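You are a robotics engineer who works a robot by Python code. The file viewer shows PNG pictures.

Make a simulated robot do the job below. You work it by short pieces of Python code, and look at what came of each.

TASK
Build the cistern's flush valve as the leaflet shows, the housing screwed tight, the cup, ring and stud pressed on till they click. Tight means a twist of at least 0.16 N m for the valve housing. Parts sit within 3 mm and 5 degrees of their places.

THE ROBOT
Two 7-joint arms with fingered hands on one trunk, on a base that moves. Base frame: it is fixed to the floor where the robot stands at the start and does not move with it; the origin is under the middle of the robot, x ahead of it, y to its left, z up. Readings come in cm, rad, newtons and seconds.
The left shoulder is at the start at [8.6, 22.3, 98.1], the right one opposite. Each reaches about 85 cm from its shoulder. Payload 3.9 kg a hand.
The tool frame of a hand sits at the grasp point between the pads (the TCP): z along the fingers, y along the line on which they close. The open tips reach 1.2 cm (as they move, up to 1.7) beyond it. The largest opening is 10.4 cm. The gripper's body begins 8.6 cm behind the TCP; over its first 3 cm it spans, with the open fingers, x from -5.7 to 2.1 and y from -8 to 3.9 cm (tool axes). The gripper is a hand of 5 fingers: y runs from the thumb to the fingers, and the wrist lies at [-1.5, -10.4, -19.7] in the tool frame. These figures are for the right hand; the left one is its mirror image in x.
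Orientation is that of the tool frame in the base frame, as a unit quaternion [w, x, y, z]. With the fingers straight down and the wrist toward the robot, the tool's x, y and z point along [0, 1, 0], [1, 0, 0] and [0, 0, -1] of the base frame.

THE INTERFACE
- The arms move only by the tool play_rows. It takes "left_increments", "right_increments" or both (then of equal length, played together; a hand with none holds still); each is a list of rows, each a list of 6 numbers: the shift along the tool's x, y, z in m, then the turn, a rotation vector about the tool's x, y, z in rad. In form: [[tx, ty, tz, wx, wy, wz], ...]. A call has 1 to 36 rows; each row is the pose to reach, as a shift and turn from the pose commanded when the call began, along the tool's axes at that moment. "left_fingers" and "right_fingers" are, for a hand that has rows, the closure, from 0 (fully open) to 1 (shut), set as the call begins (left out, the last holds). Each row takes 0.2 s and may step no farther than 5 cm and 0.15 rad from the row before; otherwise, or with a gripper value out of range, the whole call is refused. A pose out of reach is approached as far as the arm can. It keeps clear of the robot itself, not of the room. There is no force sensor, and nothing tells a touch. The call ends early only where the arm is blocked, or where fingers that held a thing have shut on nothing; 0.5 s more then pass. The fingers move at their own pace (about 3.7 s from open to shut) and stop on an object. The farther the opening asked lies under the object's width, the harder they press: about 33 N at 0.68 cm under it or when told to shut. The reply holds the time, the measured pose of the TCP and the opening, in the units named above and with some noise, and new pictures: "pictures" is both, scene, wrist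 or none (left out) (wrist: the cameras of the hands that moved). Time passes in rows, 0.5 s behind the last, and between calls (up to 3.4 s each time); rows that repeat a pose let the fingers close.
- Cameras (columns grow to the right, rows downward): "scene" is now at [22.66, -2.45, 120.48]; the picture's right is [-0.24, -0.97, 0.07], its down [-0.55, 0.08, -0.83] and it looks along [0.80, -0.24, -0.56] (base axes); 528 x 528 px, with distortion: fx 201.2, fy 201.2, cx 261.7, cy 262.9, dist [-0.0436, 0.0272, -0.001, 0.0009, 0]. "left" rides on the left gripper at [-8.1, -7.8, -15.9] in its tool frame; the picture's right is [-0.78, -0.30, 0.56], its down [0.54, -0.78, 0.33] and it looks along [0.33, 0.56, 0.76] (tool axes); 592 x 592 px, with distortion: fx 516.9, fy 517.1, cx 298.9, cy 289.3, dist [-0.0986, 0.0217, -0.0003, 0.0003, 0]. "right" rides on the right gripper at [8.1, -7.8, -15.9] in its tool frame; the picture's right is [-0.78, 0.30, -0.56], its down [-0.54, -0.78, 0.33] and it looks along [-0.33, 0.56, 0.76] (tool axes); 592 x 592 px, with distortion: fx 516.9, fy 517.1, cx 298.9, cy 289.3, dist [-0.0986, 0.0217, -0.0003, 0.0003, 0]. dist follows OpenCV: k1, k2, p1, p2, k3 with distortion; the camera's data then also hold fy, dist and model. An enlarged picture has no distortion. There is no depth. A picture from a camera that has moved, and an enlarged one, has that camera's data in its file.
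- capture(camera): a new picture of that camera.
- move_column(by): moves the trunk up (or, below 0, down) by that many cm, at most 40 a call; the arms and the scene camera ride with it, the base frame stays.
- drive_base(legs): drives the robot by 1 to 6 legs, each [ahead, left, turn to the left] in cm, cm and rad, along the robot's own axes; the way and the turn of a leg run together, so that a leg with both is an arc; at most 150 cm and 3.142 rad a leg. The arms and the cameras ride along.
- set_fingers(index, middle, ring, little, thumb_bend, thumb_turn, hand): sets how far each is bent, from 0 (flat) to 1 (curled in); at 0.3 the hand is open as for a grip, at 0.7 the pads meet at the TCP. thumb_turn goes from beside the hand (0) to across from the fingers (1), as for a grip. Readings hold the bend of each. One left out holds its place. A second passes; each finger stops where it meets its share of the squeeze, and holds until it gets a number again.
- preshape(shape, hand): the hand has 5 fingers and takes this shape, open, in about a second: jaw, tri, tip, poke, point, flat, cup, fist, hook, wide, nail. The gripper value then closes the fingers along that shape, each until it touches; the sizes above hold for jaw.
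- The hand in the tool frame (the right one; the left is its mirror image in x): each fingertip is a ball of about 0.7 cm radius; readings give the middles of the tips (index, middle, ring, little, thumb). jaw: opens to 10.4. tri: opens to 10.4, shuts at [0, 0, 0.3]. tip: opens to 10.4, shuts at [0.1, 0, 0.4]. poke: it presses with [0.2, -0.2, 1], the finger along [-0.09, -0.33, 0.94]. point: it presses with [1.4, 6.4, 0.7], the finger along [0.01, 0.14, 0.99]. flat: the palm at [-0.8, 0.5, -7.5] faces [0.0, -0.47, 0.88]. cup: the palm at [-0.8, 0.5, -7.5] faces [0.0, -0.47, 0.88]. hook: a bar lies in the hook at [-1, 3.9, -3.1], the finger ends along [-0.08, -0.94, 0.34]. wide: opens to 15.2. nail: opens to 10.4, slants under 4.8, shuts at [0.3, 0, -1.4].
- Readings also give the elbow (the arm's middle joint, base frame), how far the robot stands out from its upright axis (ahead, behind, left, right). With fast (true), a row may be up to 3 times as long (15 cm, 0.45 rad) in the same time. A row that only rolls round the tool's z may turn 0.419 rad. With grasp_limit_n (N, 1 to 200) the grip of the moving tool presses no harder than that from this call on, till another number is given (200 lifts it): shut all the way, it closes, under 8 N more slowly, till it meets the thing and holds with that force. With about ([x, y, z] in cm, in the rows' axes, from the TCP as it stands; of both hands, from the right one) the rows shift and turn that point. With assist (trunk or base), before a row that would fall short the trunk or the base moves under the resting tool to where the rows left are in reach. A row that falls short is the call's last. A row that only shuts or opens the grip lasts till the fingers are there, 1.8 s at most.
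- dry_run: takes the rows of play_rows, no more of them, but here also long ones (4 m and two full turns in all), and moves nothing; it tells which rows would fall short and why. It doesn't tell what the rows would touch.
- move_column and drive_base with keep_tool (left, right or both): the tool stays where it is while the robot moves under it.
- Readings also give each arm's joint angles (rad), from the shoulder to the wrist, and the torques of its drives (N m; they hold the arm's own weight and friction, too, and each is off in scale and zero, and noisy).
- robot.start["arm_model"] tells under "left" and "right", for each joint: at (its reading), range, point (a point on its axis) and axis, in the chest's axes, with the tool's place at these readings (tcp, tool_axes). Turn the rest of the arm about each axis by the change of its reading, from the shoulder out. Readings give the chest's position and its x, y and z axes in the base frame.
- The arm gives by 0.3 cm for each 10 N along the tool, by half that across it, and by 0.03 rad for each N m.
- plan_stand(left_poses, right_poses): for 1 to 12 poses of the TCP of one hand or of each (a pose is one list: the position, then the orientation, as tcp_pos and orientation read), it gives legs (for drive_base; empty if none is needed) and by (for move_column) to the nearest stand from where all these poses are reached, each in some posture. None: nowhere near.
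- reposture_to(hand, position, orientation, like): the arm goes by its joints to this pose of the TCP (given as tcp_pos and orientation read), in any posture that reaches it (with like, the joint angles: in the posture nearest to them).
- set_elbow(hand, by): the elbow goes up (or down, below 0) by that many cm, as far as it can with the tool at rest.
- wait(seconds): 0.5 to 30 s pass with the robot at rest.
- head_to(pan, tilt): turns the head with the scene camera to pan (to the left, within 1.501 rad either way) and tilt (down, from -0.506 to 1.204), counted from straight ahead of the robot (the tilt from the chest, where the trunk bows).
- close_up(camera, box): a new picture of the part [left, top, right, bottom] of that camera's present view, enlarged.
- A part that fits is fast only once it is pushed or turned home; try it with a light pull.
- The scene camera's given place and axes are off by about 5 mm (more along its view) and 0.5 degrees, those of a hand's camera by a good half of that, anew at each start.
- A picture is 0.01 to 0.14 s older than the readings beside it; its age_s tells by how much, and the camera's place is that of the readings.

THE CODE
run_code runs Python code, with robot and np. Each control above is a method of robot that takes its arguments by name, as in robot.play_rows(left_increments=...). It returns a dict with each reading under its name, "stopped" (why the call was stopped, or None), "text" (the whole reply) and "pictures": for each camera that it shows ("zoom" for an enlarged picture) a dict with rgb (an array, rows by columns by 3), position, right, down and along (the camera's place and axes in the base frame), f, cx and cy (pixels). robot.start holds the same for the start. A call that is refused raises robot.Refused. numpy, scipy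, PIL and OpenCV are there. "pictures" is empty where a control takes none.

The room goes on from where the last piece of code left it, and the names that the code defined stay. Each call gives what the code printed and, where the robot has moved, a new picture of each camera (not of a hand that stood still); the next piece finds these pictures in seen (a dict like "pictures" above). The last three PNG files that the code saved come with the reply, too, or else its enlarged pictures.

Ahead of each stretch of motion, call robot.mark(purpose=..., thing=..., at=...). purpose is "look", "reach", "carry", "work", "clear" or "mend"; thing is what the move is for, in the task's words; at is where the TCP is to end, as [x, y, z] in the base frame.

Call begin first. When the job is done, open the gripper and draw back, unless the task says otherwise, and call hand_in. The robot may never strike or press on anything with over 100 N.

Request:
begin()

```text
The code runs in /workdir/runs/start0.
t: 0.0
left_tcp_pos: [53.54, 24.87, 116.97]
left_orientation: [0.0, 0.707, 0.707, 0.0]
left_width: 10.36
left_shape: jaw
left_bend: [0.3, 0.3, 0.3, 0.3, 0.3, 0.97]
left_fingertips: [[-0.59, 5.86, 0.29], [1.07, 5.84, 0.42], [2.81, 5.98, 0.03], [4.33, 5.69, -1.85], [0.02, -5.93, 0.22]]
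left_joint angles: [2.368, 0.648, -1.018, 1.34, 1.353, -2.012, 0.618]
left_joint torques: [13.71, -1.69, 3.19, -1.43, -0.41, 0.54, 0.01]
left_elbow: [31.69, 40.53, 112.6]
right_tcp_pos: [43.73, -25.12, 111.88]
right_orientation: [-0.001, 0.707, 0.707, -0.001]
right_width: 10.37
right_shape: jaw
right_bend: [0.3, 0.3, 0.3, 0.3, 0.3, 0.97]
right_fingertips: [[0.63, 5.73, 0.3], [-1.06, 5.91, 0.39], [-2.84, 5.93, -0.1], [-4.32, 5.69, -1.89], [-0.1, -5.92, 0.16]]
right_joint angles: [2.407, 0.904, -1.065, 1.817, 1.634, -2.012, 0.915]
right_joint torques: [9.17, -4.02, 4.32, -2.11, -0.47, 0.43, 0.06]
right_elbow: [26.01, -47.0, 110.83]
trunk travel left (down, up): [-11.6, 27.6]
robot x, y, heading: [-0.29, 0.06, -0.0]
stands out: [61.1, 44.2, 48.6, 54.7]
chest position: [4.95, -0.14, 98.96]
chest axes: [[0.9635, 0.0001, -0.2678], [0.0, 1.0, 0.0002], [0.2678, -0.0002, 0.9635]]
head pan, tilt: [-0.253, 0.33]
at 0 s; pictures: scene, right, left
```

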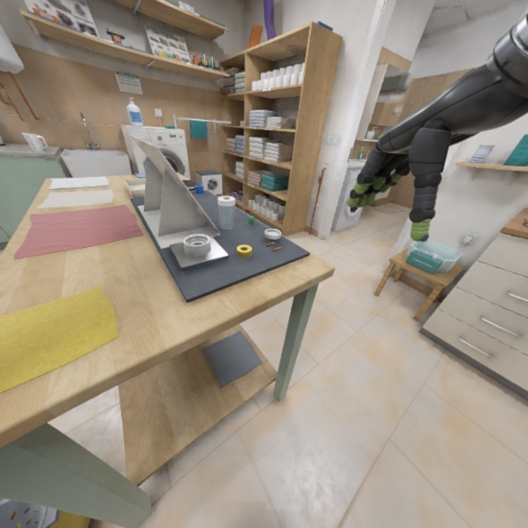

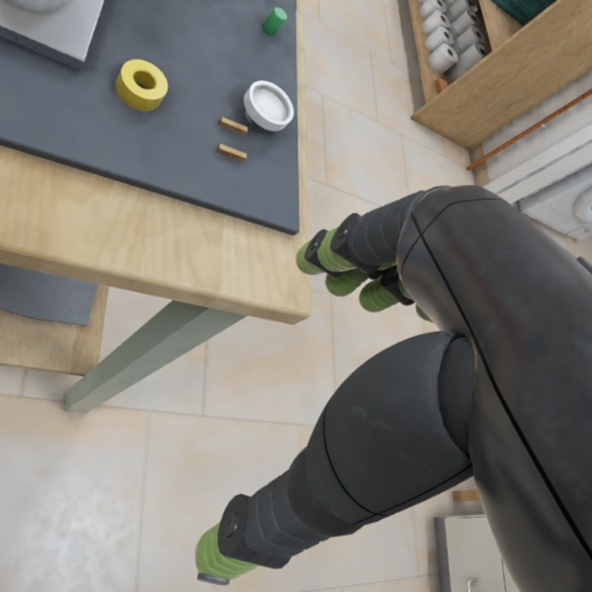

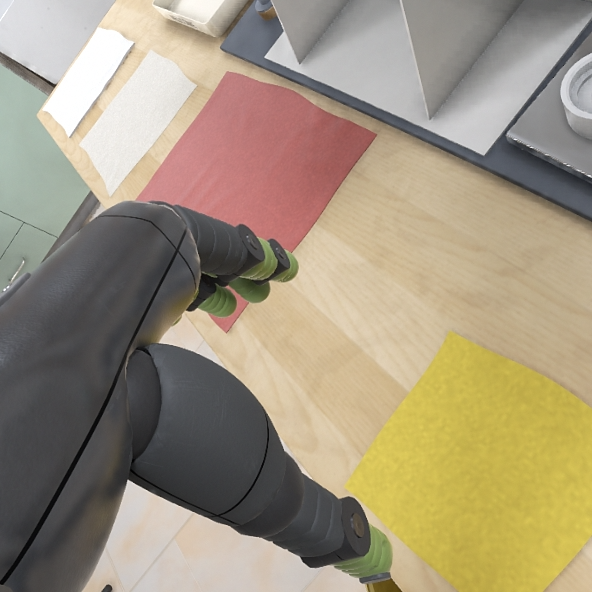

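```python
import json
print(robot.start.keys())
print(robot.start['arm_model'])
for k,v in robot.start['pictures'].items():
    print(k, {a:b for a,b in v.items() if a!='rgb'})
r=robot.close_up(camera='scene', box=[120,120,320,320])
print(r['text'])
r=robot.close_up(camera='scene', box=[170,180,290,300])
```

```text
dict_keys(['stopped', 'text', 't', 'left_tcp_pos', 'left_orientation', 'left_width', 'left_shape', 'left_bend', 'left_fingertips', 'left_joint angles', 'left_joint torques', 'left_elbow', 'right_tcp_pos', 'right_orientation', 'right_width', 'right_shape', 'right_bend', 'right_fingertips', 'right_joint angles', 'right_joint torques', 'right_elbow', 'trunk travel left (down, up)', 'robot x, y, heading', 'stands out', 'chest position', 'chest axes', 'head pan, tilt', 'pictures', 'arm_model'])
{'left': {'at': [2.36876, 0.64717, -1.01788, 1.34059, 1.35193, -2.01254, 0.61732], 'range': [[-1.15192, 2.96706], [-0.40143, 2.56563], [-2.56563, 2.56563], [0.03491, 2.51327], [-2.86234, 2.86234], [-2.00713, 2.00713], [-3.00197, 3.00197]], 'point': [[3.76, 15.38, 0.01], [3.76, 22.33, 0.01], [9.22, 28.25, 5.64], [21.92, 40.72, 20.23], [24.06, 37.14, 29.19], [26.27, 26.38, 46.57], [30.64, 26.38, 43.23]], 'axis': [[-0.0001, -1.0, 0.0002], [-0.7176, 0.0002, 0.6965], [-0.5557, -0.603, -0.5724], [0.8312, -0.4191, -0.3655], [-0.1078, 0.5233, -0.8453], [-0.352, -0.8152, -0.4598], [-0.7944, 0.0004, 0.6074]], 'slides': [False, False, False, False, False, False, False], 'tcp': [41.64, 24.87, 30.38], 'tool_axes': [[0.0005, 1.0, 0.0], [0.9632, -0.0005, 0.2689], [0.2689, -0.0002, -0.9632]]}, 'right': {'at': [2.40646, 0.90391, -1.06535, 1.81759, 1.63398, -2.01202, 0.9149], 'range': [[-1.15192, 2.96706], [-0.40143, 2.56563], [-2.56563, 2.56563], [0.03491, 2.51327], [-2.86234, 2.86234], [-2.00713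, 2.00713], [-3.00197, 3.00197]], 'point': [[3.76, -15.33, 0.02], [3.76, -22.28, 0.02], [7.82, -30.01, 4.54], [17.51, -46.94, 16.76], [18.32, -41.26, 24.81], [18.23, -26.52, 39.14], [22.6, -26.52, 35.8]], 'axis': [[-0.0001, -1.0, 0.0002], [0.7434, -0.0002, -0.6689], [0.4137, -0.7856, 0.46], [-0.9049, -0.2995, 0.3024], [-0.0043, 0.7169, 0.6971], [0.4819, -0.6094, 0.6296], [0.7941, 0.0, -0.6078]], 'slides': [False, False, False, False, False, False, False], 'tcp': [33.59, -25.02, 22.94], 'tool_axes': [[-0.0004, 1.0, -0.0005], [0.9633, 0.0005, 0.2684], [0.2684, -0.0004, -0.9633]]}}
scene {'position': array([ 22.66,  -2.45, 120.48]), 'right': array([-0.2419, -0.968 ,  0.067 ]), 'down': array([-0.5548,  0.0813, -0.828 ]), 'along': array([ 0.7961, -0.2375, -0.5567]), 'f': 201.2, 'cx': 261.7, 'cy': 262.9, 'fy': 201.2, 'dist': array([-0.0436,  0.0272, -0.001 ,  0.0009,  0.    ]), 'model': 'radial', 'age_s': 0.098}
right {'position': array([ 35.95, -17.01, 127.9 ]), 'right': array([ 0.2974, -0.7762,  0.5559]), 'down': array([-0.777 , -0.5351, -0.3314]), 'along': array([ 0.5547, -0.3334, -0.7623]), 'f': 516.9, 'cx': 298.9, 'cy': 289.3, 'fy': 517.1, 'dist': array([-0.0986,  0.0217, -0.0003,  0.0003,  0.    ]), 'model': 'radial', 'age_s': 0.085}
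left {'position': array([ 45.64,  16.71, 133.04]), 'right': array([-0.2959, -0.7767, -0.5559]), 'down': array([-0.7778,  0.5338, -0.3318]), 'along': array([ 0.5545,  0.3342, -0.7621]), 'f': 516.9, 'cx': 298.9, 'cy': 289.3, 'fy': 517.1, 'dist': array([-0.0986,  0.0217, -0.0003,  0.0003,  0.    ]), 'model': 'radial', 'age_s': 0.101}
2.59 times; it has an f, cx and cy of its own
at 0 s; pictures: 002_zoom.png, 003_zoom.png
```

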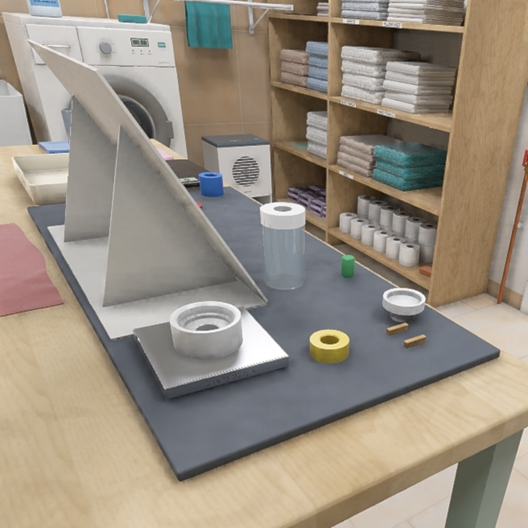

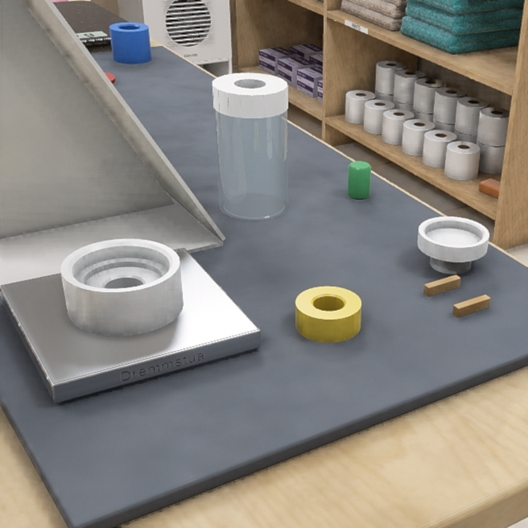

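```python
import cv2
from PIL import Image
from scipy.spatial.transform import Rotation as Rot
def ray(p,u,v):
    f=p['f']; fy=p.get('fy',f)
    K=np.array([[f,0,p['cx']],[0,fy,p['cy']],[0,0,1.]])
    d=p.get('dist',None)
    if d is None: d=np.zeros(5)
    x=cv2.undistortPointsIter(np.array([[[u,v]]],float),K,np.array(d,float),None,None,(cv2.TERM_CRITERIA_COUNT|cv2.TERM_CRITERIA_EPS,100,1e-9))[0,0]
    r=p['along']+x[0]*p['right']+x[1]*p['down']
    return np.array(p['position'],float), r/np.linalg.norm(r)
def tri(*rays):
    A=np.zeros((3,3));b=np.zeros(3)
    for o,d in rays:
        M=np.eye(3)-np.outer(d,d);A+=M;b+=M@o
    x=np.linalg.solve(A,b)
    return x,[np.linalg.norm(np.cross(x-o,d)) for o,d in rays]
def onz(p,u,v,z):
    o,d=ray(p,u,v); return o+d*(z-o[2])/d[2]
def proj(p,X):
    X=np.atleast_2d(X)-p['position']
    R=np.array([p['right'],p['down'],p['along']])
    c=X@R.T
    f=p['f']; fy=p.get('fy',f)
    K=np.array([[f,0,p['cx']],[0,fy,p['cy']],[0,0,1.]])
    d=p.get('dist',None)
    if d is None: d=np.zeros(5)
    return cv2.projectPoints(c.astype(float),np.zeros(3),np.zeros(3),K,np.array(d,float))[0][:,0]
S0=robot.start['pictures']
Z1=robot.close_up(camera='scene', box=[120,120,320,320])['pictures']['zoom']
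Z2=robot.close_up(camera='scene', box=[170,180,290,300])['pictures']['zoom']
print({a:b for a,b in Z2.items() if a!='rgb'})
print('ring top',tri(ray(Z2,328,302),ray(S0['right'],144,79)))
print('cup top',tri(ray(Z2,453,230),ray(S0['right'],270,103)))
print('stud top',tri(ray(Z2,359,165),ray(S0['right'],279,14)))
print('mat corner',tri(ray(Z1,499,351),ray(S0['right'],298,230)))
print('table corner',tri(ray(S0['scene'],334,269),ray(S0['right'],309,314)))
```

```text
{'position': array([ 22.66,  -2.45, 120.48]), 'right': array([-0.2419, -0.968 ,  0.067 ]), 'down': array([-0.5548,  0.0813, -0.828 ]), 'along': array([ 0.7961, -0.2375, -0.5567]), 'f': 875.0, 'cx': 404.4, 'cy': 364.8, 'age_s': 0.098}
ring top (array([ 71.28617696, -11.34367582,  92.06081366]), [np.float64(0.15185530907722428), np.float64(0.1518553090772213)])
cup top (array([ 78.18668126, -21.86440688,  93.28365167]), [np.float64(0.018509707421227355), np.float64(0.018509707421219775)])
stud top (array([ 91.71529644, -17.60673836,  93.12268488]), [np.float64(0.052941138036014905), np.float64(0.05294113803602277)])
mat corner (array([ 69.58512656, -31.26230586,  89.87825352]), [np.float64(0.10761887995727468), np.float64(0.10761887995728613)])
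table corner (array([ 63.21117725, -36.59639723,  87.83973661]), [np.float64(0.08248158741003686), np.float64(0.08248158741005028)])
at 0 s; pictures: 004_zoom.png, 005_zoom.png
```

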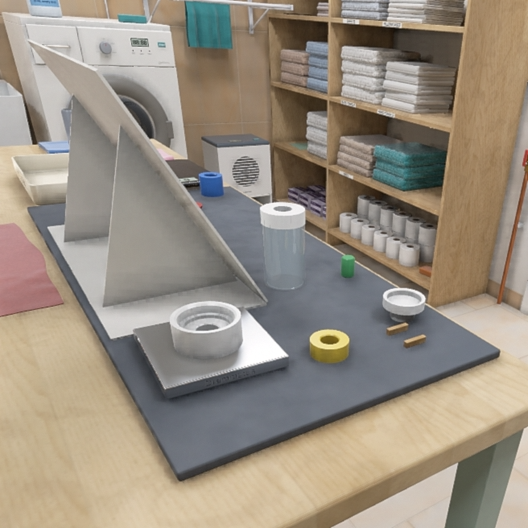

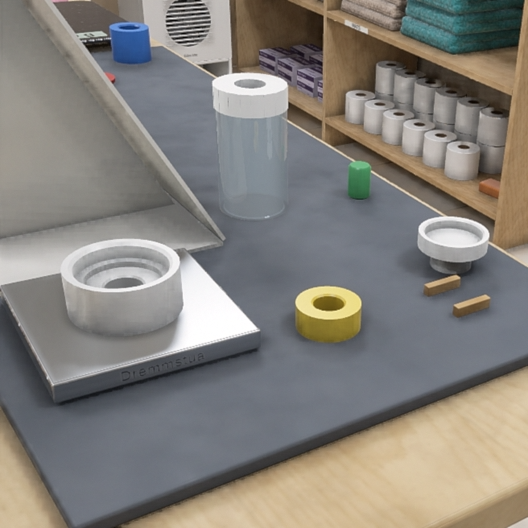

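```python
def topview(p,z,xr,yr,res):
    xs=np.arange(xr[1],xr[0],-res); ys=np.arange(yr[1],yr[0],-res)
    X,Y=np.meshgrid(xs,ys,indexing='ij')
    P=np.stack([X.ravel(),Y.ravel(),np.full(X.size,z)],1)
    c=(P-p['position'])@np.array([p['right'],p['down'],p['along']]).T
    uv=proj(p,P); uv[(c[:,2]<1)|(np.hypot(c[:,0],c[:,1])>2.2*c[:,2])]=-10
    im=cv2.remap(p['rgb'],uv[:,0].reshape(X.shape).astype('f4'),uv[:,1].reshape(X.shape).astype('f4'),cv2.INTER_LINEAR)
    return im
def grid(im,xr,yr,res,step):
    im=im.copy()
    for x in np.arange(np.ceil(xr[0]/step)*step,xr[1],step):
        r=int((xr[1]-x)/res); cv2.line(im,(0,r),(im.shape[1],r),(255,0,0),1); cv2.putText(im,'%g'%x,(2,r-2),0,0.4,(255,255,0))
    for y in np.arange(np.ceil(yr[0]/step)*step,yr[1],step):
        c=int((yr[1]-y)/res); cv2.line(im,(c,0),(c,im.shape[0]),(255,0,0),1); cv2.putText(im,'%g'%y,(c+2,12),0,0.4,(255,255,0))
    return im
sc=S0['scene']
Image.fromarray(grid(topview(sc,0,(-50,350),(-250,150),0.5),(-50,350),(-250,150),0.5,50)).save('floor.png')
Image.fromarray(grid(topview(sc,89.5,(20,220),(-80,120),0.25),(20,220),(-80,120),0.25,20)).save('table.png')
for n,uv in dict(matFL=(180,473),matFR=(499,351),matBL=(28,207),matBR=(232,187),ring=(329,357),stud=(348,275),hous=(284,283),blue=(210,193),base=(207,345)).items():
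    print(n,onz(Z1,*uv,89.9))
```

```text
matFL [55.26800189  3.31707783 89.9       ]
matFR [ 69.4349517  -31.28868319  89.9       ]
matBL [127.2133391   32.41057382  89.9       ]
matBR [141.10180331  -2.71446823  89.9       ]
ring [ 70.84203911 -11.40762253  89.9       ]
stud [ 92.83221703 -18.05686239  89.9       ]
hous [90.88081769 -8.55247637 89.9       ]
blue [136.41446354   1.74450653  89.9       ]
base [75.15969601  1.51956269 89.9       ]
at 0 s; pictures: floor.png, table.png
```

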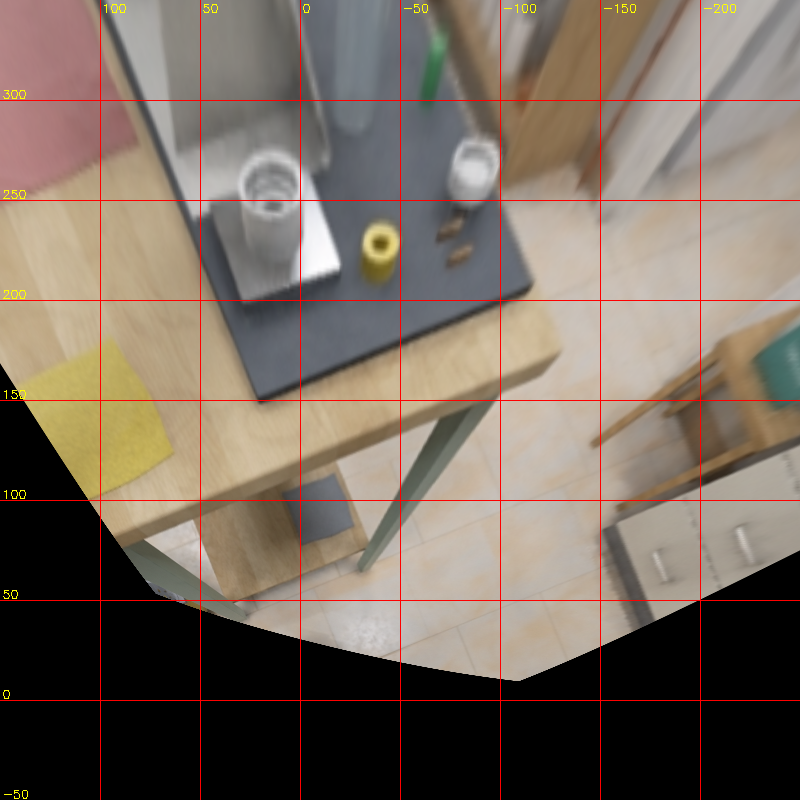

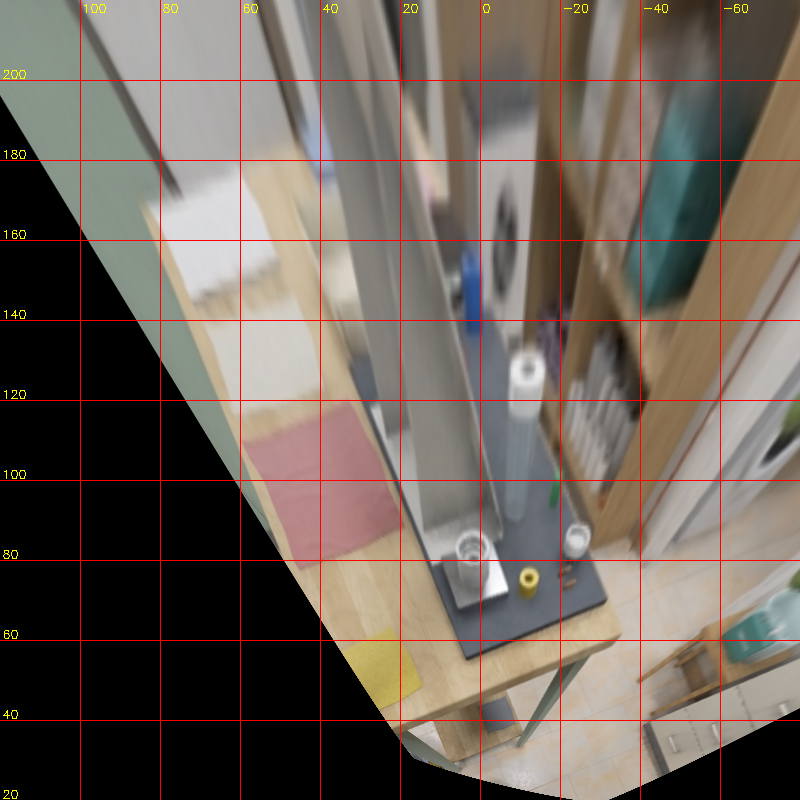

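```python
robot.mark(purpose='look', thing='the way to the leaflet side of the table', at=list(robot.start['right_tcp_pos']))
r=robot.head_to(pan=-1.1,tilt=0.55)
print(r['text'])
sc=r['pictures']['scene']
Image.fromarray(grid(topview(sc,0,(-150,250),(-300,100),0.5),(-150,250),(-300,100),0.5,50)).save('floor.png')
```

```text
t: 1.6
left_tcp_pos: [53.57, 24.87, 116.96]
left_orientation: [0.0, 0.707, 0.707, 0.0]
left_width: 10.36
left_shape: jaw
left_bend: [0.3, 0.3, 0.3, 0.3, 0.3, 0.97]
left_fingertips: [[-0.59, 5.86, 0.29], [1.07, 5.84, 0.42], [2.81, 5.98, 0.03], [4.33, 5.69, -1.85], [0.02, -5.93, 0.22]]
left_joint angles: [2.368, 0.646, -1.019, 1.339, 1.351, -2.012, 0.616]
left_joint torques: [13.52, -1.84, 3.28, -1.46, -0.46, 0.51, 0.01]
left_elbow: [31.69, 40.53, 112.6]
right_tcp_pos: [43.75, -25.12, 111.87]
right_orientation: [-0.001, 0.707, 0.707, -0.001]
right_width: 10.37
right_shape: jaw
right_bend: [0.3, 0.3, 0.3, 0.3, 0.3, 0.97]
right_fingertips: [[0.63, 5.73, 0.3], [-1.06, 5.91, 0.39], [-2.84, 5.93, -0.1], [-4.32, 5.69, -1.89], [-0.1, -5.92, 0.16]]
right_joint angles: [2.407, 0.904, -1.066, 1.817, 1.634, -2.012, 0.915]
right_joint torques: [8.98, -3.77, 4.36, -2.17, -0.46, 0.41, 0.05]
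right_elbow: [26.01, -47.0, 110.83]
trunk travel left (down, up): [-11.6, 27.6]
robot x, y, heading: [-0.29, 0.06, -0.0]
stands out: [61.1, 44.2, 48.5, 54.7]
chest position: [4.95, -0.15, 98.96]
chest axes: [[0.9635, 0.0001, -0.2678], [0.0, 1.0, 0.0003], [0.2678, -0.0002, 0.9635]]
head pan, tilt: [-1.1, 0.552]
at 2 s; pictures: scene, floor.png
```

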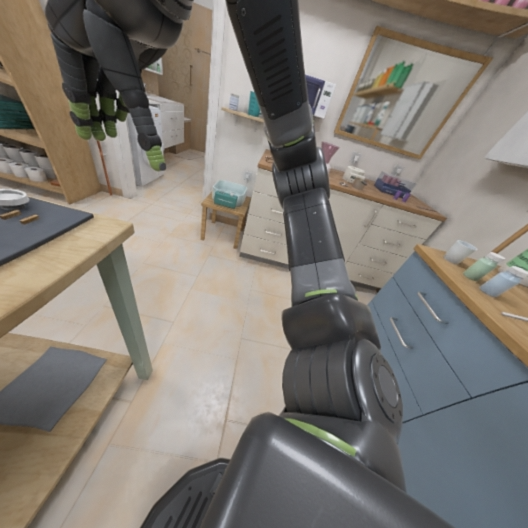

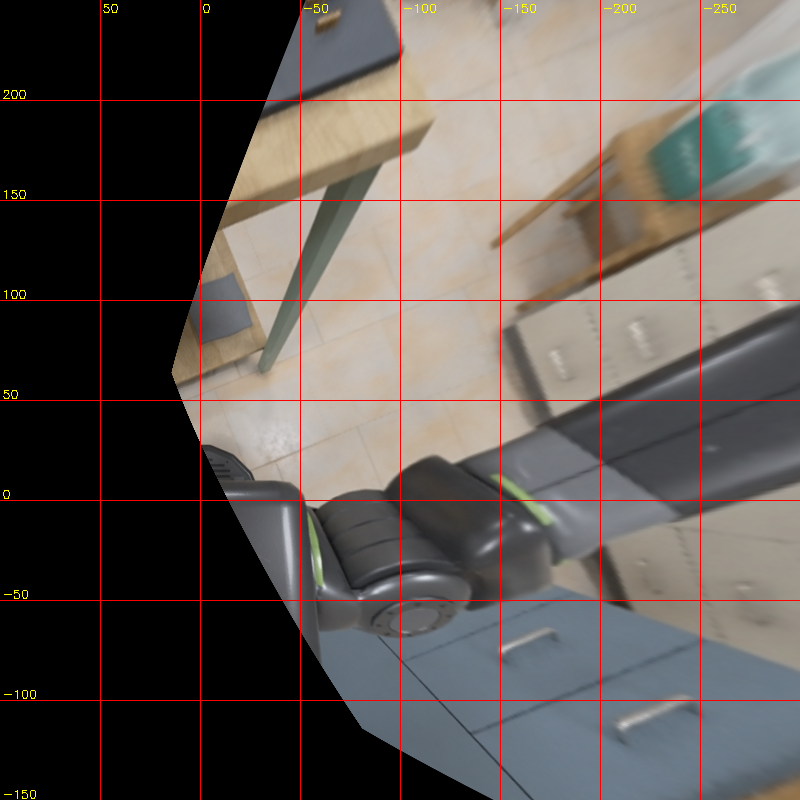

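```python
TH=np.radians(21.8)
U=np.array([np.cos(TH),np.sin(TH),0]);V=np.array([-np.sin(TH),np.cos(TH),0]);O=np.array([69.4,-31.3,0])
def tb(X):
    d=np.array(X,float)-O; return np.round([d@U,d@V,d[2]],1)
def fb(u,v,z): return O+u*U+v*V+np.array([0,0,z])
np.set_printoptions(precision=3,suppress=True,linewidth=150)
for z in (80,88,92):
    print(z,[tb(onz(sc,*p,z)) for p in [(416,246),(527,360)]])
print([tb(onz(sc,*p,0)) for p in [(367,305),(240,255),(202,238),(146,378),(225,458),(185,475),(143,527)]])
print([tb(onz(sc,*p,10)) for p in [(367,305)]])
print([(onz(sc,*p,25)) for p in [(225,458),(185,475),(143,527)]])
print(tb(onz(sc,133,225,89)), tb([-0.29,0.06,0]))
# leaflet top
for z in (112,116,118,120): print(z, tb(onz(Z1,95,69,z)), tb(onz(Z1,28,41,z)))
print(tb(onz(Z1,267,303,90)),tb(onz(Z1,110,338,90)),tb(onz(Z1,48,227,90)))
```

```text
80 [array([-128.5,  -61.7,   80. ]), array([-126.7,    2.4,   80. ])]
88 [array([-110.7,  -41.1,   88. ]), array([-109.3,   10.1,   88. ])]
92 [array([-101.8,  -30.8,   92. ]), array([-100.6,   13.9,   92. ])]
[array([-157.5,  -93.1,    0. ]), array([ -30.5, -118.7,   -0. ]), array([  11.8, -130.3,    0. ]), array([-4.4,  2.6,  0. ]), array([-51.5,  25.8,   0. ]), array([-36.9,  32.4,   0. ]), array([-28.1,  44. ,   0. ])]
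[array([-147.7,  -81.9,   10. ])]
[array([ 13.109, -22.69 ,  25.   ]), array([ 21.902, -13.553,  25.   ]), array([24.894, -2.402, 25.   ])]
[-9.6 -1.1 89. ] [-53.1  55.    0. ]
112 [ 68.2  24.1 112. ] [132.8  24.6 112. ]
116 [ 20.6  33.5 116. ] [ 54.8  33.8 116. ]
118 [ -3.2  38.3 118. ] [ 15.7  38.4 118. ]
120 [-27.  43. 120.] [-23.3  43.  120. ]
[23.7 18.  90. ] [23.9 36.9 90. ] [64.7 36.5 90. ]
at 2 s; pictures: none, as the robot has not moved
```

```python
def leg(p0,p1):
    th=p1[2]-p0[2]; c,s=np.cos(p0[2]),np.sin(p0[2])
    d=np.array([[c,s],[-s,c]])@(np.array(p1[:2])-np.array(p0[:2]))
    if abs(th)<1e-6: return [float(d[0]),float(d[1]),0.]
    M=np.array([[np.sin(th),-(1-np.cos(th))],[1-np.cos(th),np.sin(th)]])/th
    w=np.linalg.solve(M,d); return [float(w[0]),float(w[1]),float(th)]
def bp(u,v,h): 
    X=fb(u,v,0); return [X[0],X[1],TH+h]
pts=[list(r['robot x, y, heading']),bp(-52,-1,0),bp(-10,-43,np.pi/2),bp(33,-38,np.pi/2)]
legs=[leg(a,b) for a,b in zip(pts,pts[1:])]
print(legs)
robot.mark(purpose='reach', thing='the leaflet and the flush valve parts', at=[float(x) for x in fb(8,15.5,117)])
robot.head_to(pan=0.0,tilt=0.3)
r=robot.drive_base(legs=legs)
print(r['text'])
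print(tb(list(r['robot x, y, heading'][:2])+[0]))
```

```text
[[11.700360159877961, -55.11908186638456, 0.38048177693476387], [2.876810230685602e-14, -65.97344572538566, 1.5707963267948966], [4.9999999999999964, -42.99999999999998, 0.0]]
t: 13.1
left_tcp_pos: [71.19, -11.78, 117.04]
left_orientation: [-0.001, -0.202, 0.979, -0.001]
left_width: 10.36
left_shape: jaw
left_bend: [0.3, 0.3, 0.3, 0.3, 0.3, 0.97]
left_fingertips: [[-0.59, 5.86, 0.29], [1.07, 5.84, 0.42], [2.81, 5.98, 0.03], [4.33, 5.69, -1.85], [0.02, -5.93, 0.22]]
left_joint angles: [2.368, 0.646, -1.019, 1.339, 1.353, -2.012, 0.616]
left_joint torques: [13.46, -2.53, 3.06, -1.52, -0.47, 0.5, 0.02]
left_elbow: [64.87, -38.45, 112.88]
right_tcp_pos: [120.7, -1.1, 111.99]
right_orientation: [-0.001, -0.202, 0.979, -0.002]
right_width: 10.37
right_shape: jaw
right_bend: [0.3, 0.3, 0.3, 0.3, 0.3, 0.97]
right_fingertips: [[0.63, 5.73, 0.3], [-1.06, 5.91, 0.39], [-2.84, 5.93, -0.1], [-4.32, 5.69, -1.89], [-0.1, -5.92, 0.16]]
right_joint angles: [2.405, 0.904, -1.066, 1.817, 1.634, -2.012, 0.915]
right_joint torques: [8.9, -3.82, 4.33, -2.38, -0.45, 0.42, 0.05]
right_elbow: [147.86, -8.38, 110.36]
trunk travel left (down, up): [-11.6, 27.6]
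robot x, y, heading: [114.88, -51.24, 1.98]
stands out: [61.1, 44.2, 48.5, 54.8]
chest position: [113.17, -46.64, 99.1]
chest axes: [[-0.3817, 0.8846, -0.2679], [-0.9182, -0.396, 0.0008], [-0.1054, 0.2463, 0.9634]]
head pan, tilt: [0.0, 0.3]
cut short: leg 2
[ 34.8 -35.4   0. ]
at 13 s; pictures: scene, right, left
```

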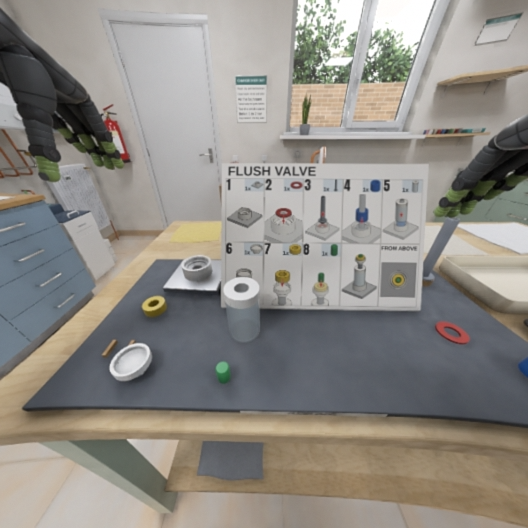

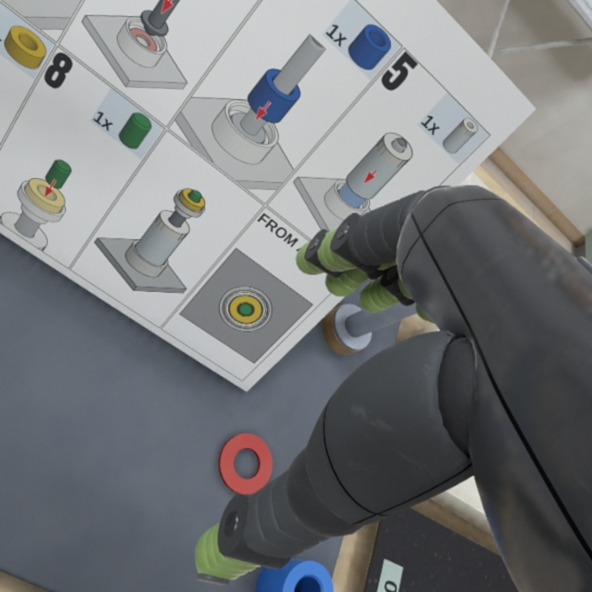

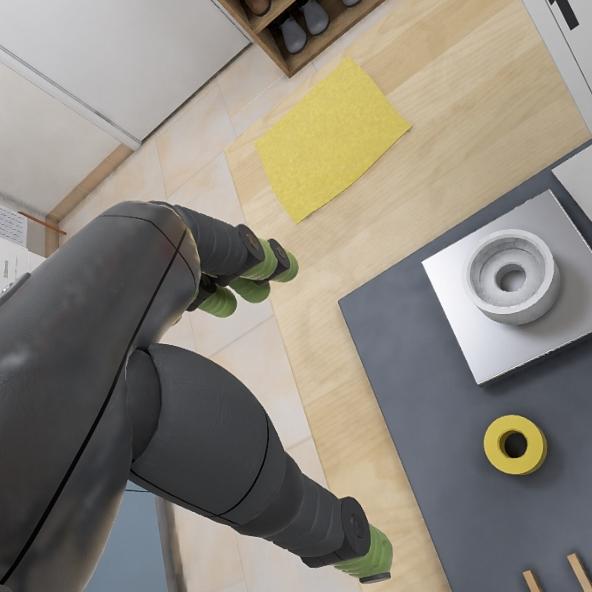

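```python
print(r['stopped'], r.keys())
S1=dict(seen); R1=r
def zoom(cam,box,name=None,scale=1):
    p=robot.close_up(camera=cam, box=[int(b) for b in box])['pictures']['zoom']
    if name:
        im=Image.fromarray(p['rgb'])
        if scale!=1: im=im.resize((int(im.width*scale),int(im.height*scale)),Image.LANCZOS)
        im.save(name+'.png')
    return p
a=zoom('scene',[218,160,308,250],'a',2)
b=zoom('scene',[298,160,388,250],'b',2)
c=zoom('scene',[340,160,430,250],'c',2)
```

```text
None dict_keys(['stopped', 'text', 't', 'left_tcp_pos', 'left_orientation', 'left_width', 'left_shape', 'left_bend', 'left_fingertips', 'left_joint angles', 'left_joint torques', 'left_elbow', 'right_tcp_pos', 'right_orientation', 'right_width', 'right_shape', 'right_bend', 'right_fingertips', 'right_joint angles', 'right_joint torques', 'right_elbow', 'trunk travel left (down, up)', 'robot x, y, heading', 'stands out', 'chest position', 'chest axes', 'head pan, tilt', 'cut short', 'pictures'])
at 13 s; pictures: a.png, b.png, c.png
```

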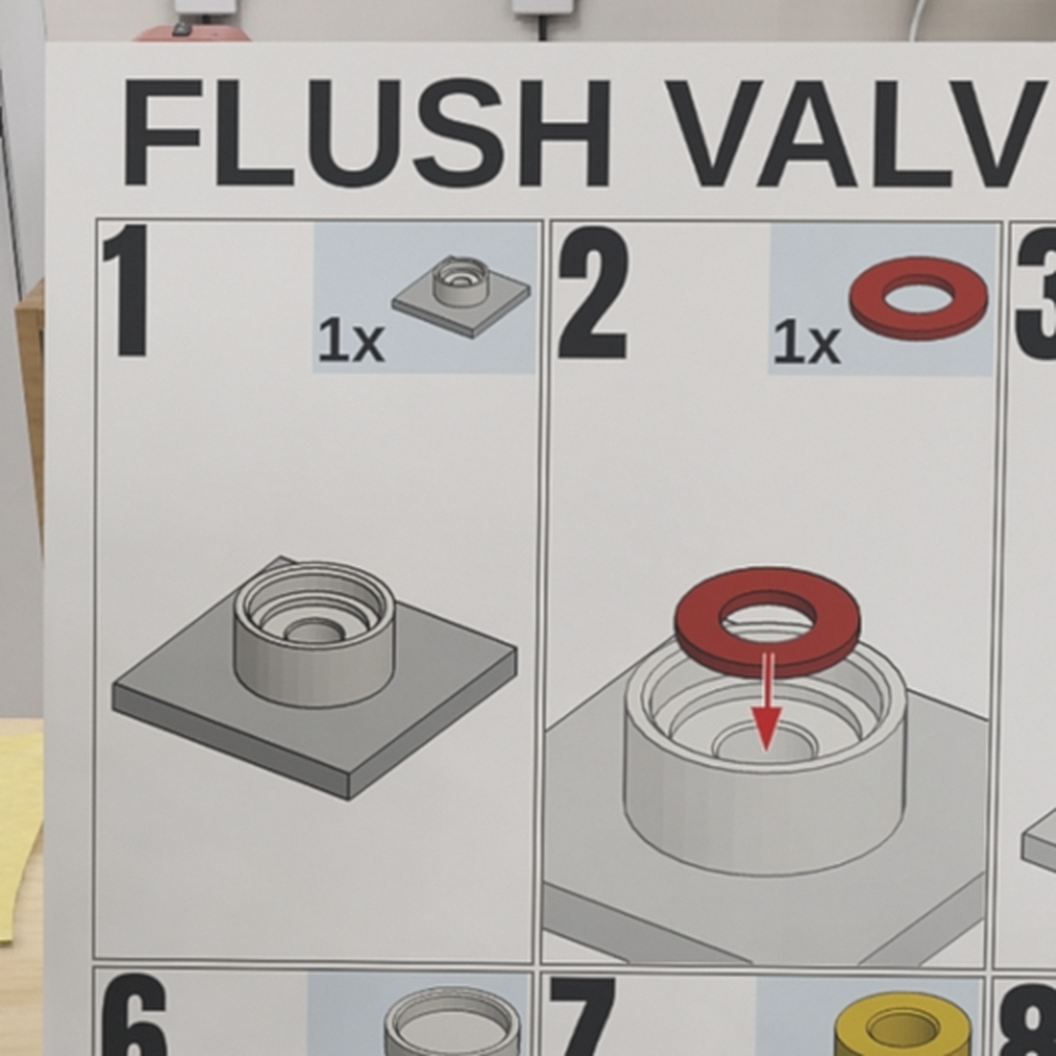

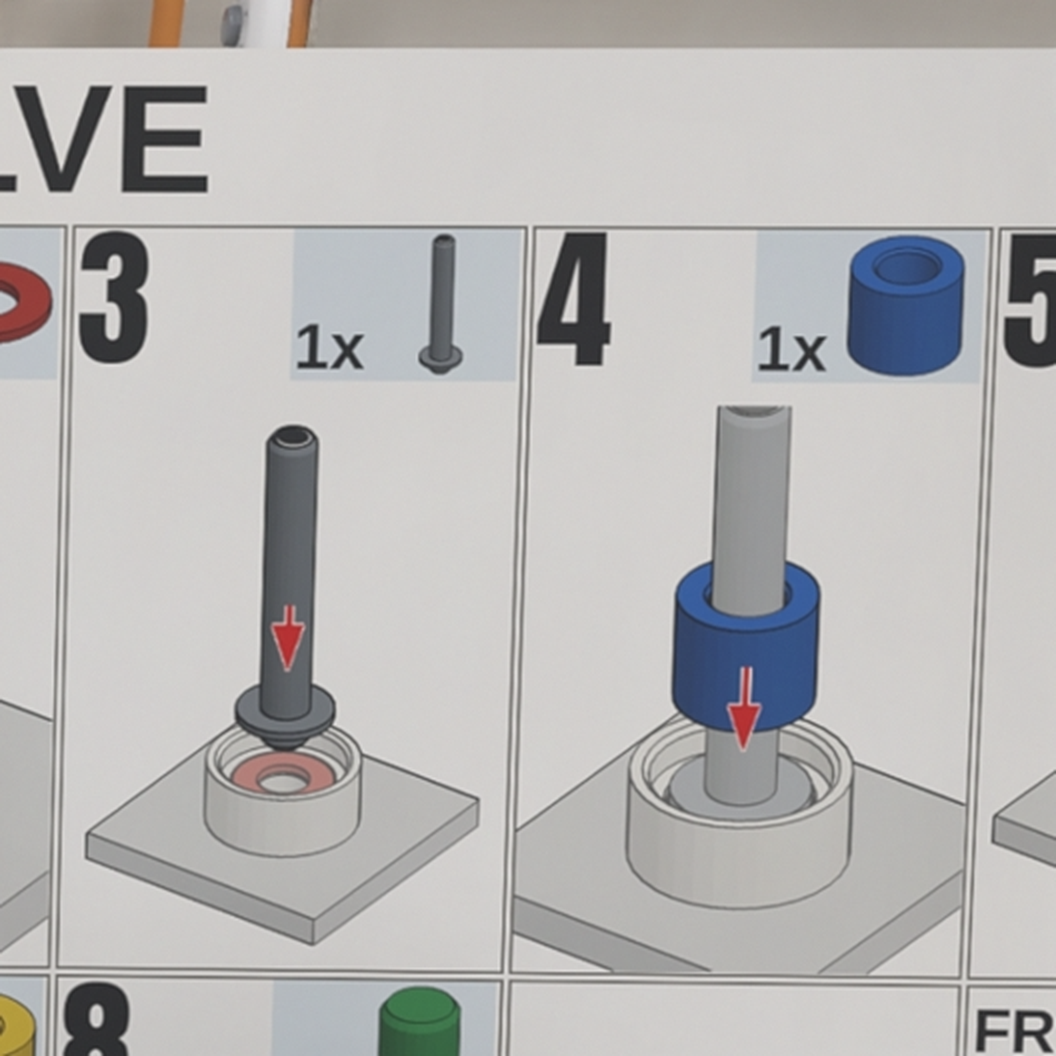

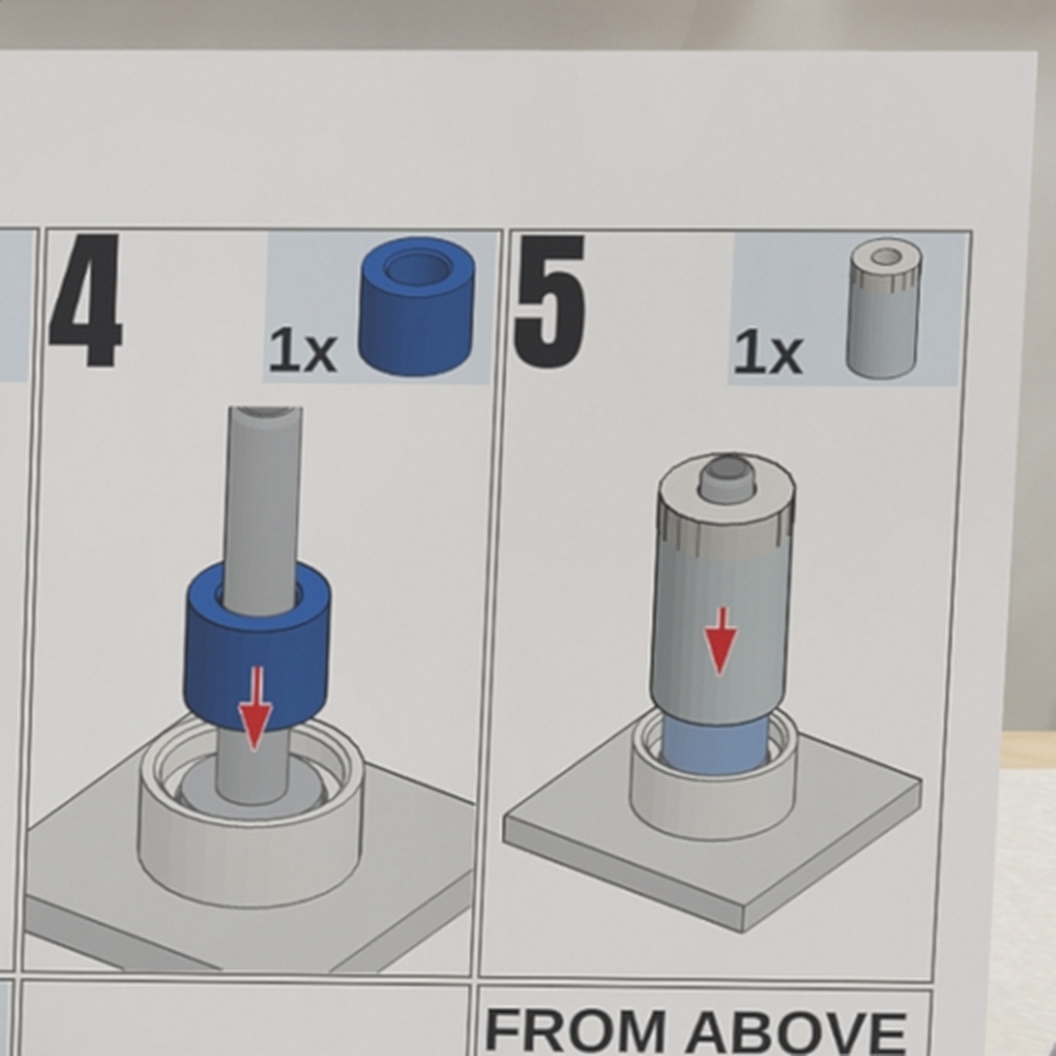

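```python
a=zoom('scene',[218,230,308,320],'a2',2)
b=zoom('scene',[298,225,425,320],'b2',2)
c=zoom('right',[160,0,500,260],'c2',2)
```

```text
at 13 s; pictures: a2.png, b2.png, c2.png
```

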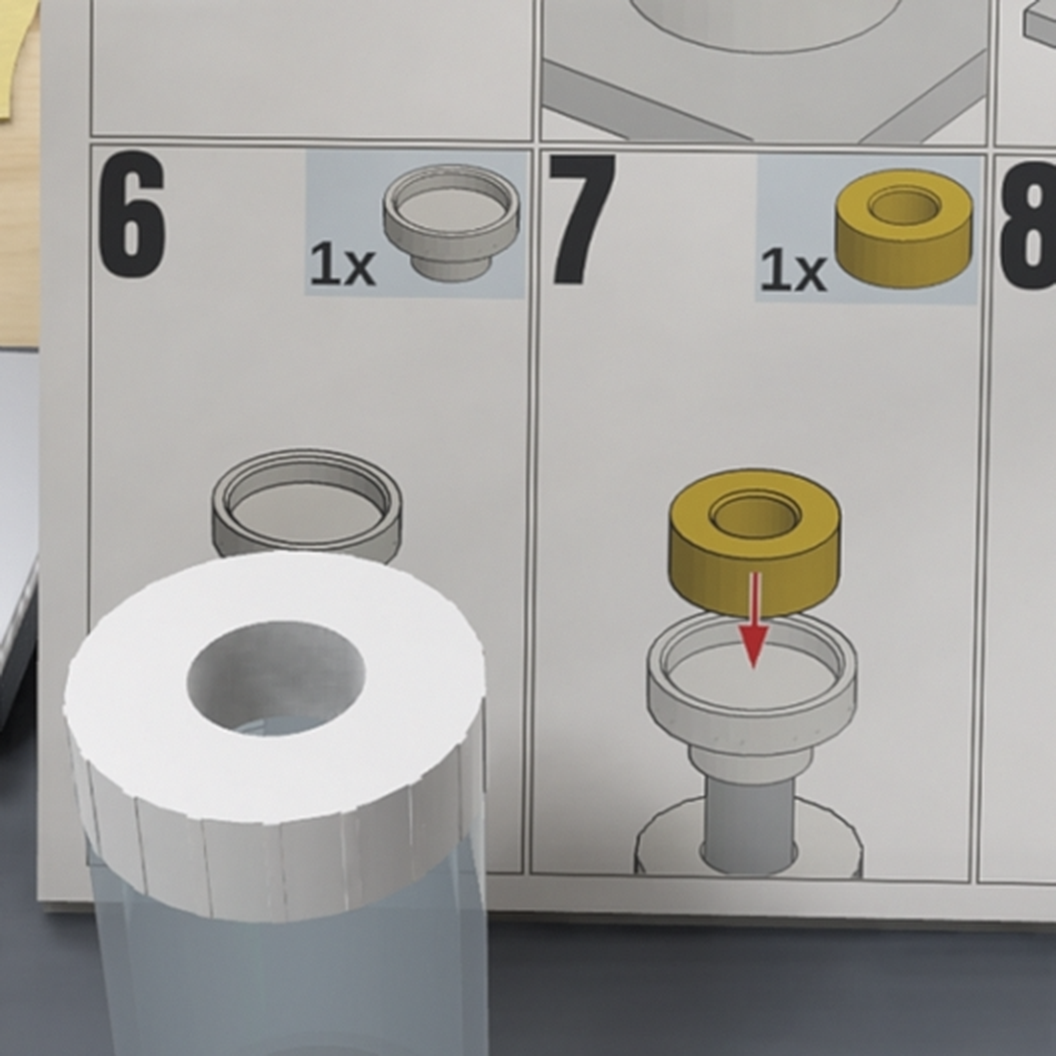

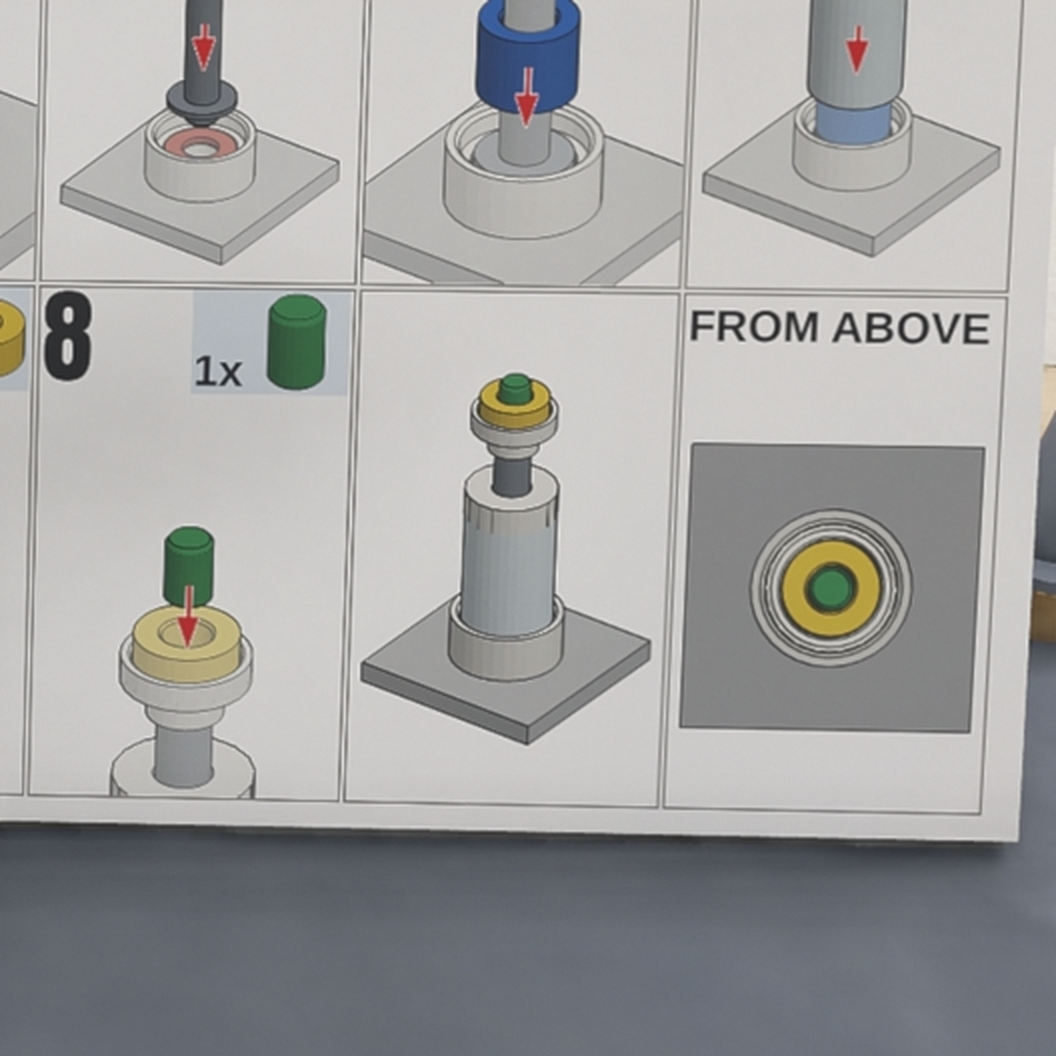

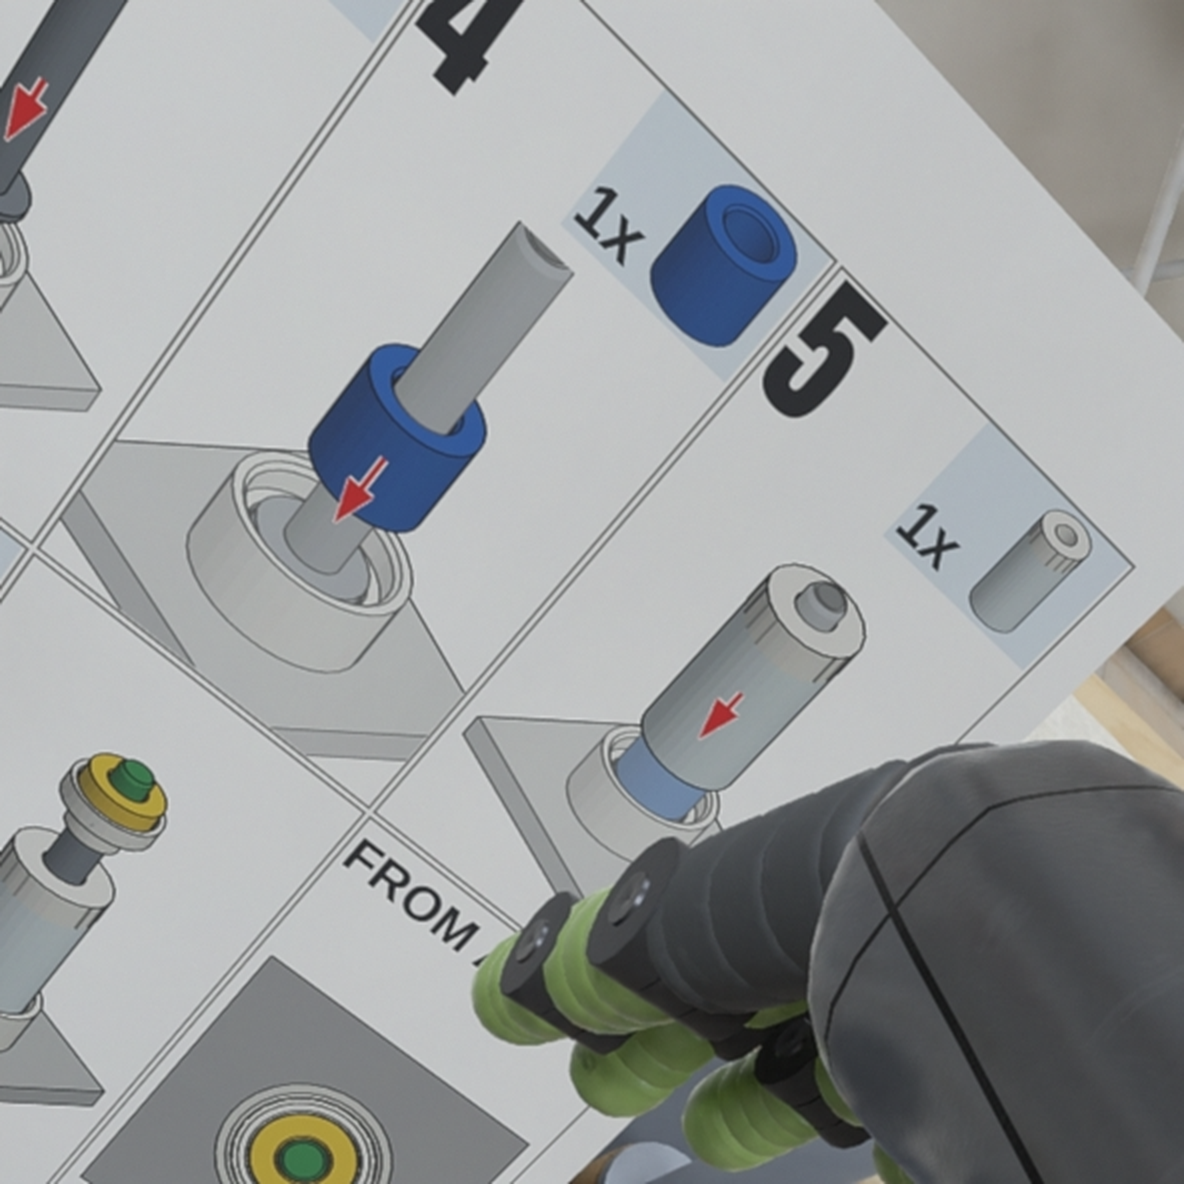

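```python
zt1=zoom('scene',[395,205,485,295],'a',2)
zs1=zoom('scene',[420,290,528,398],'b',2)
zr1=zoom('right',[200,280,512,592],'c',2)
```

```text
at 13 s; pictures: a.png, b.png, c.png
```

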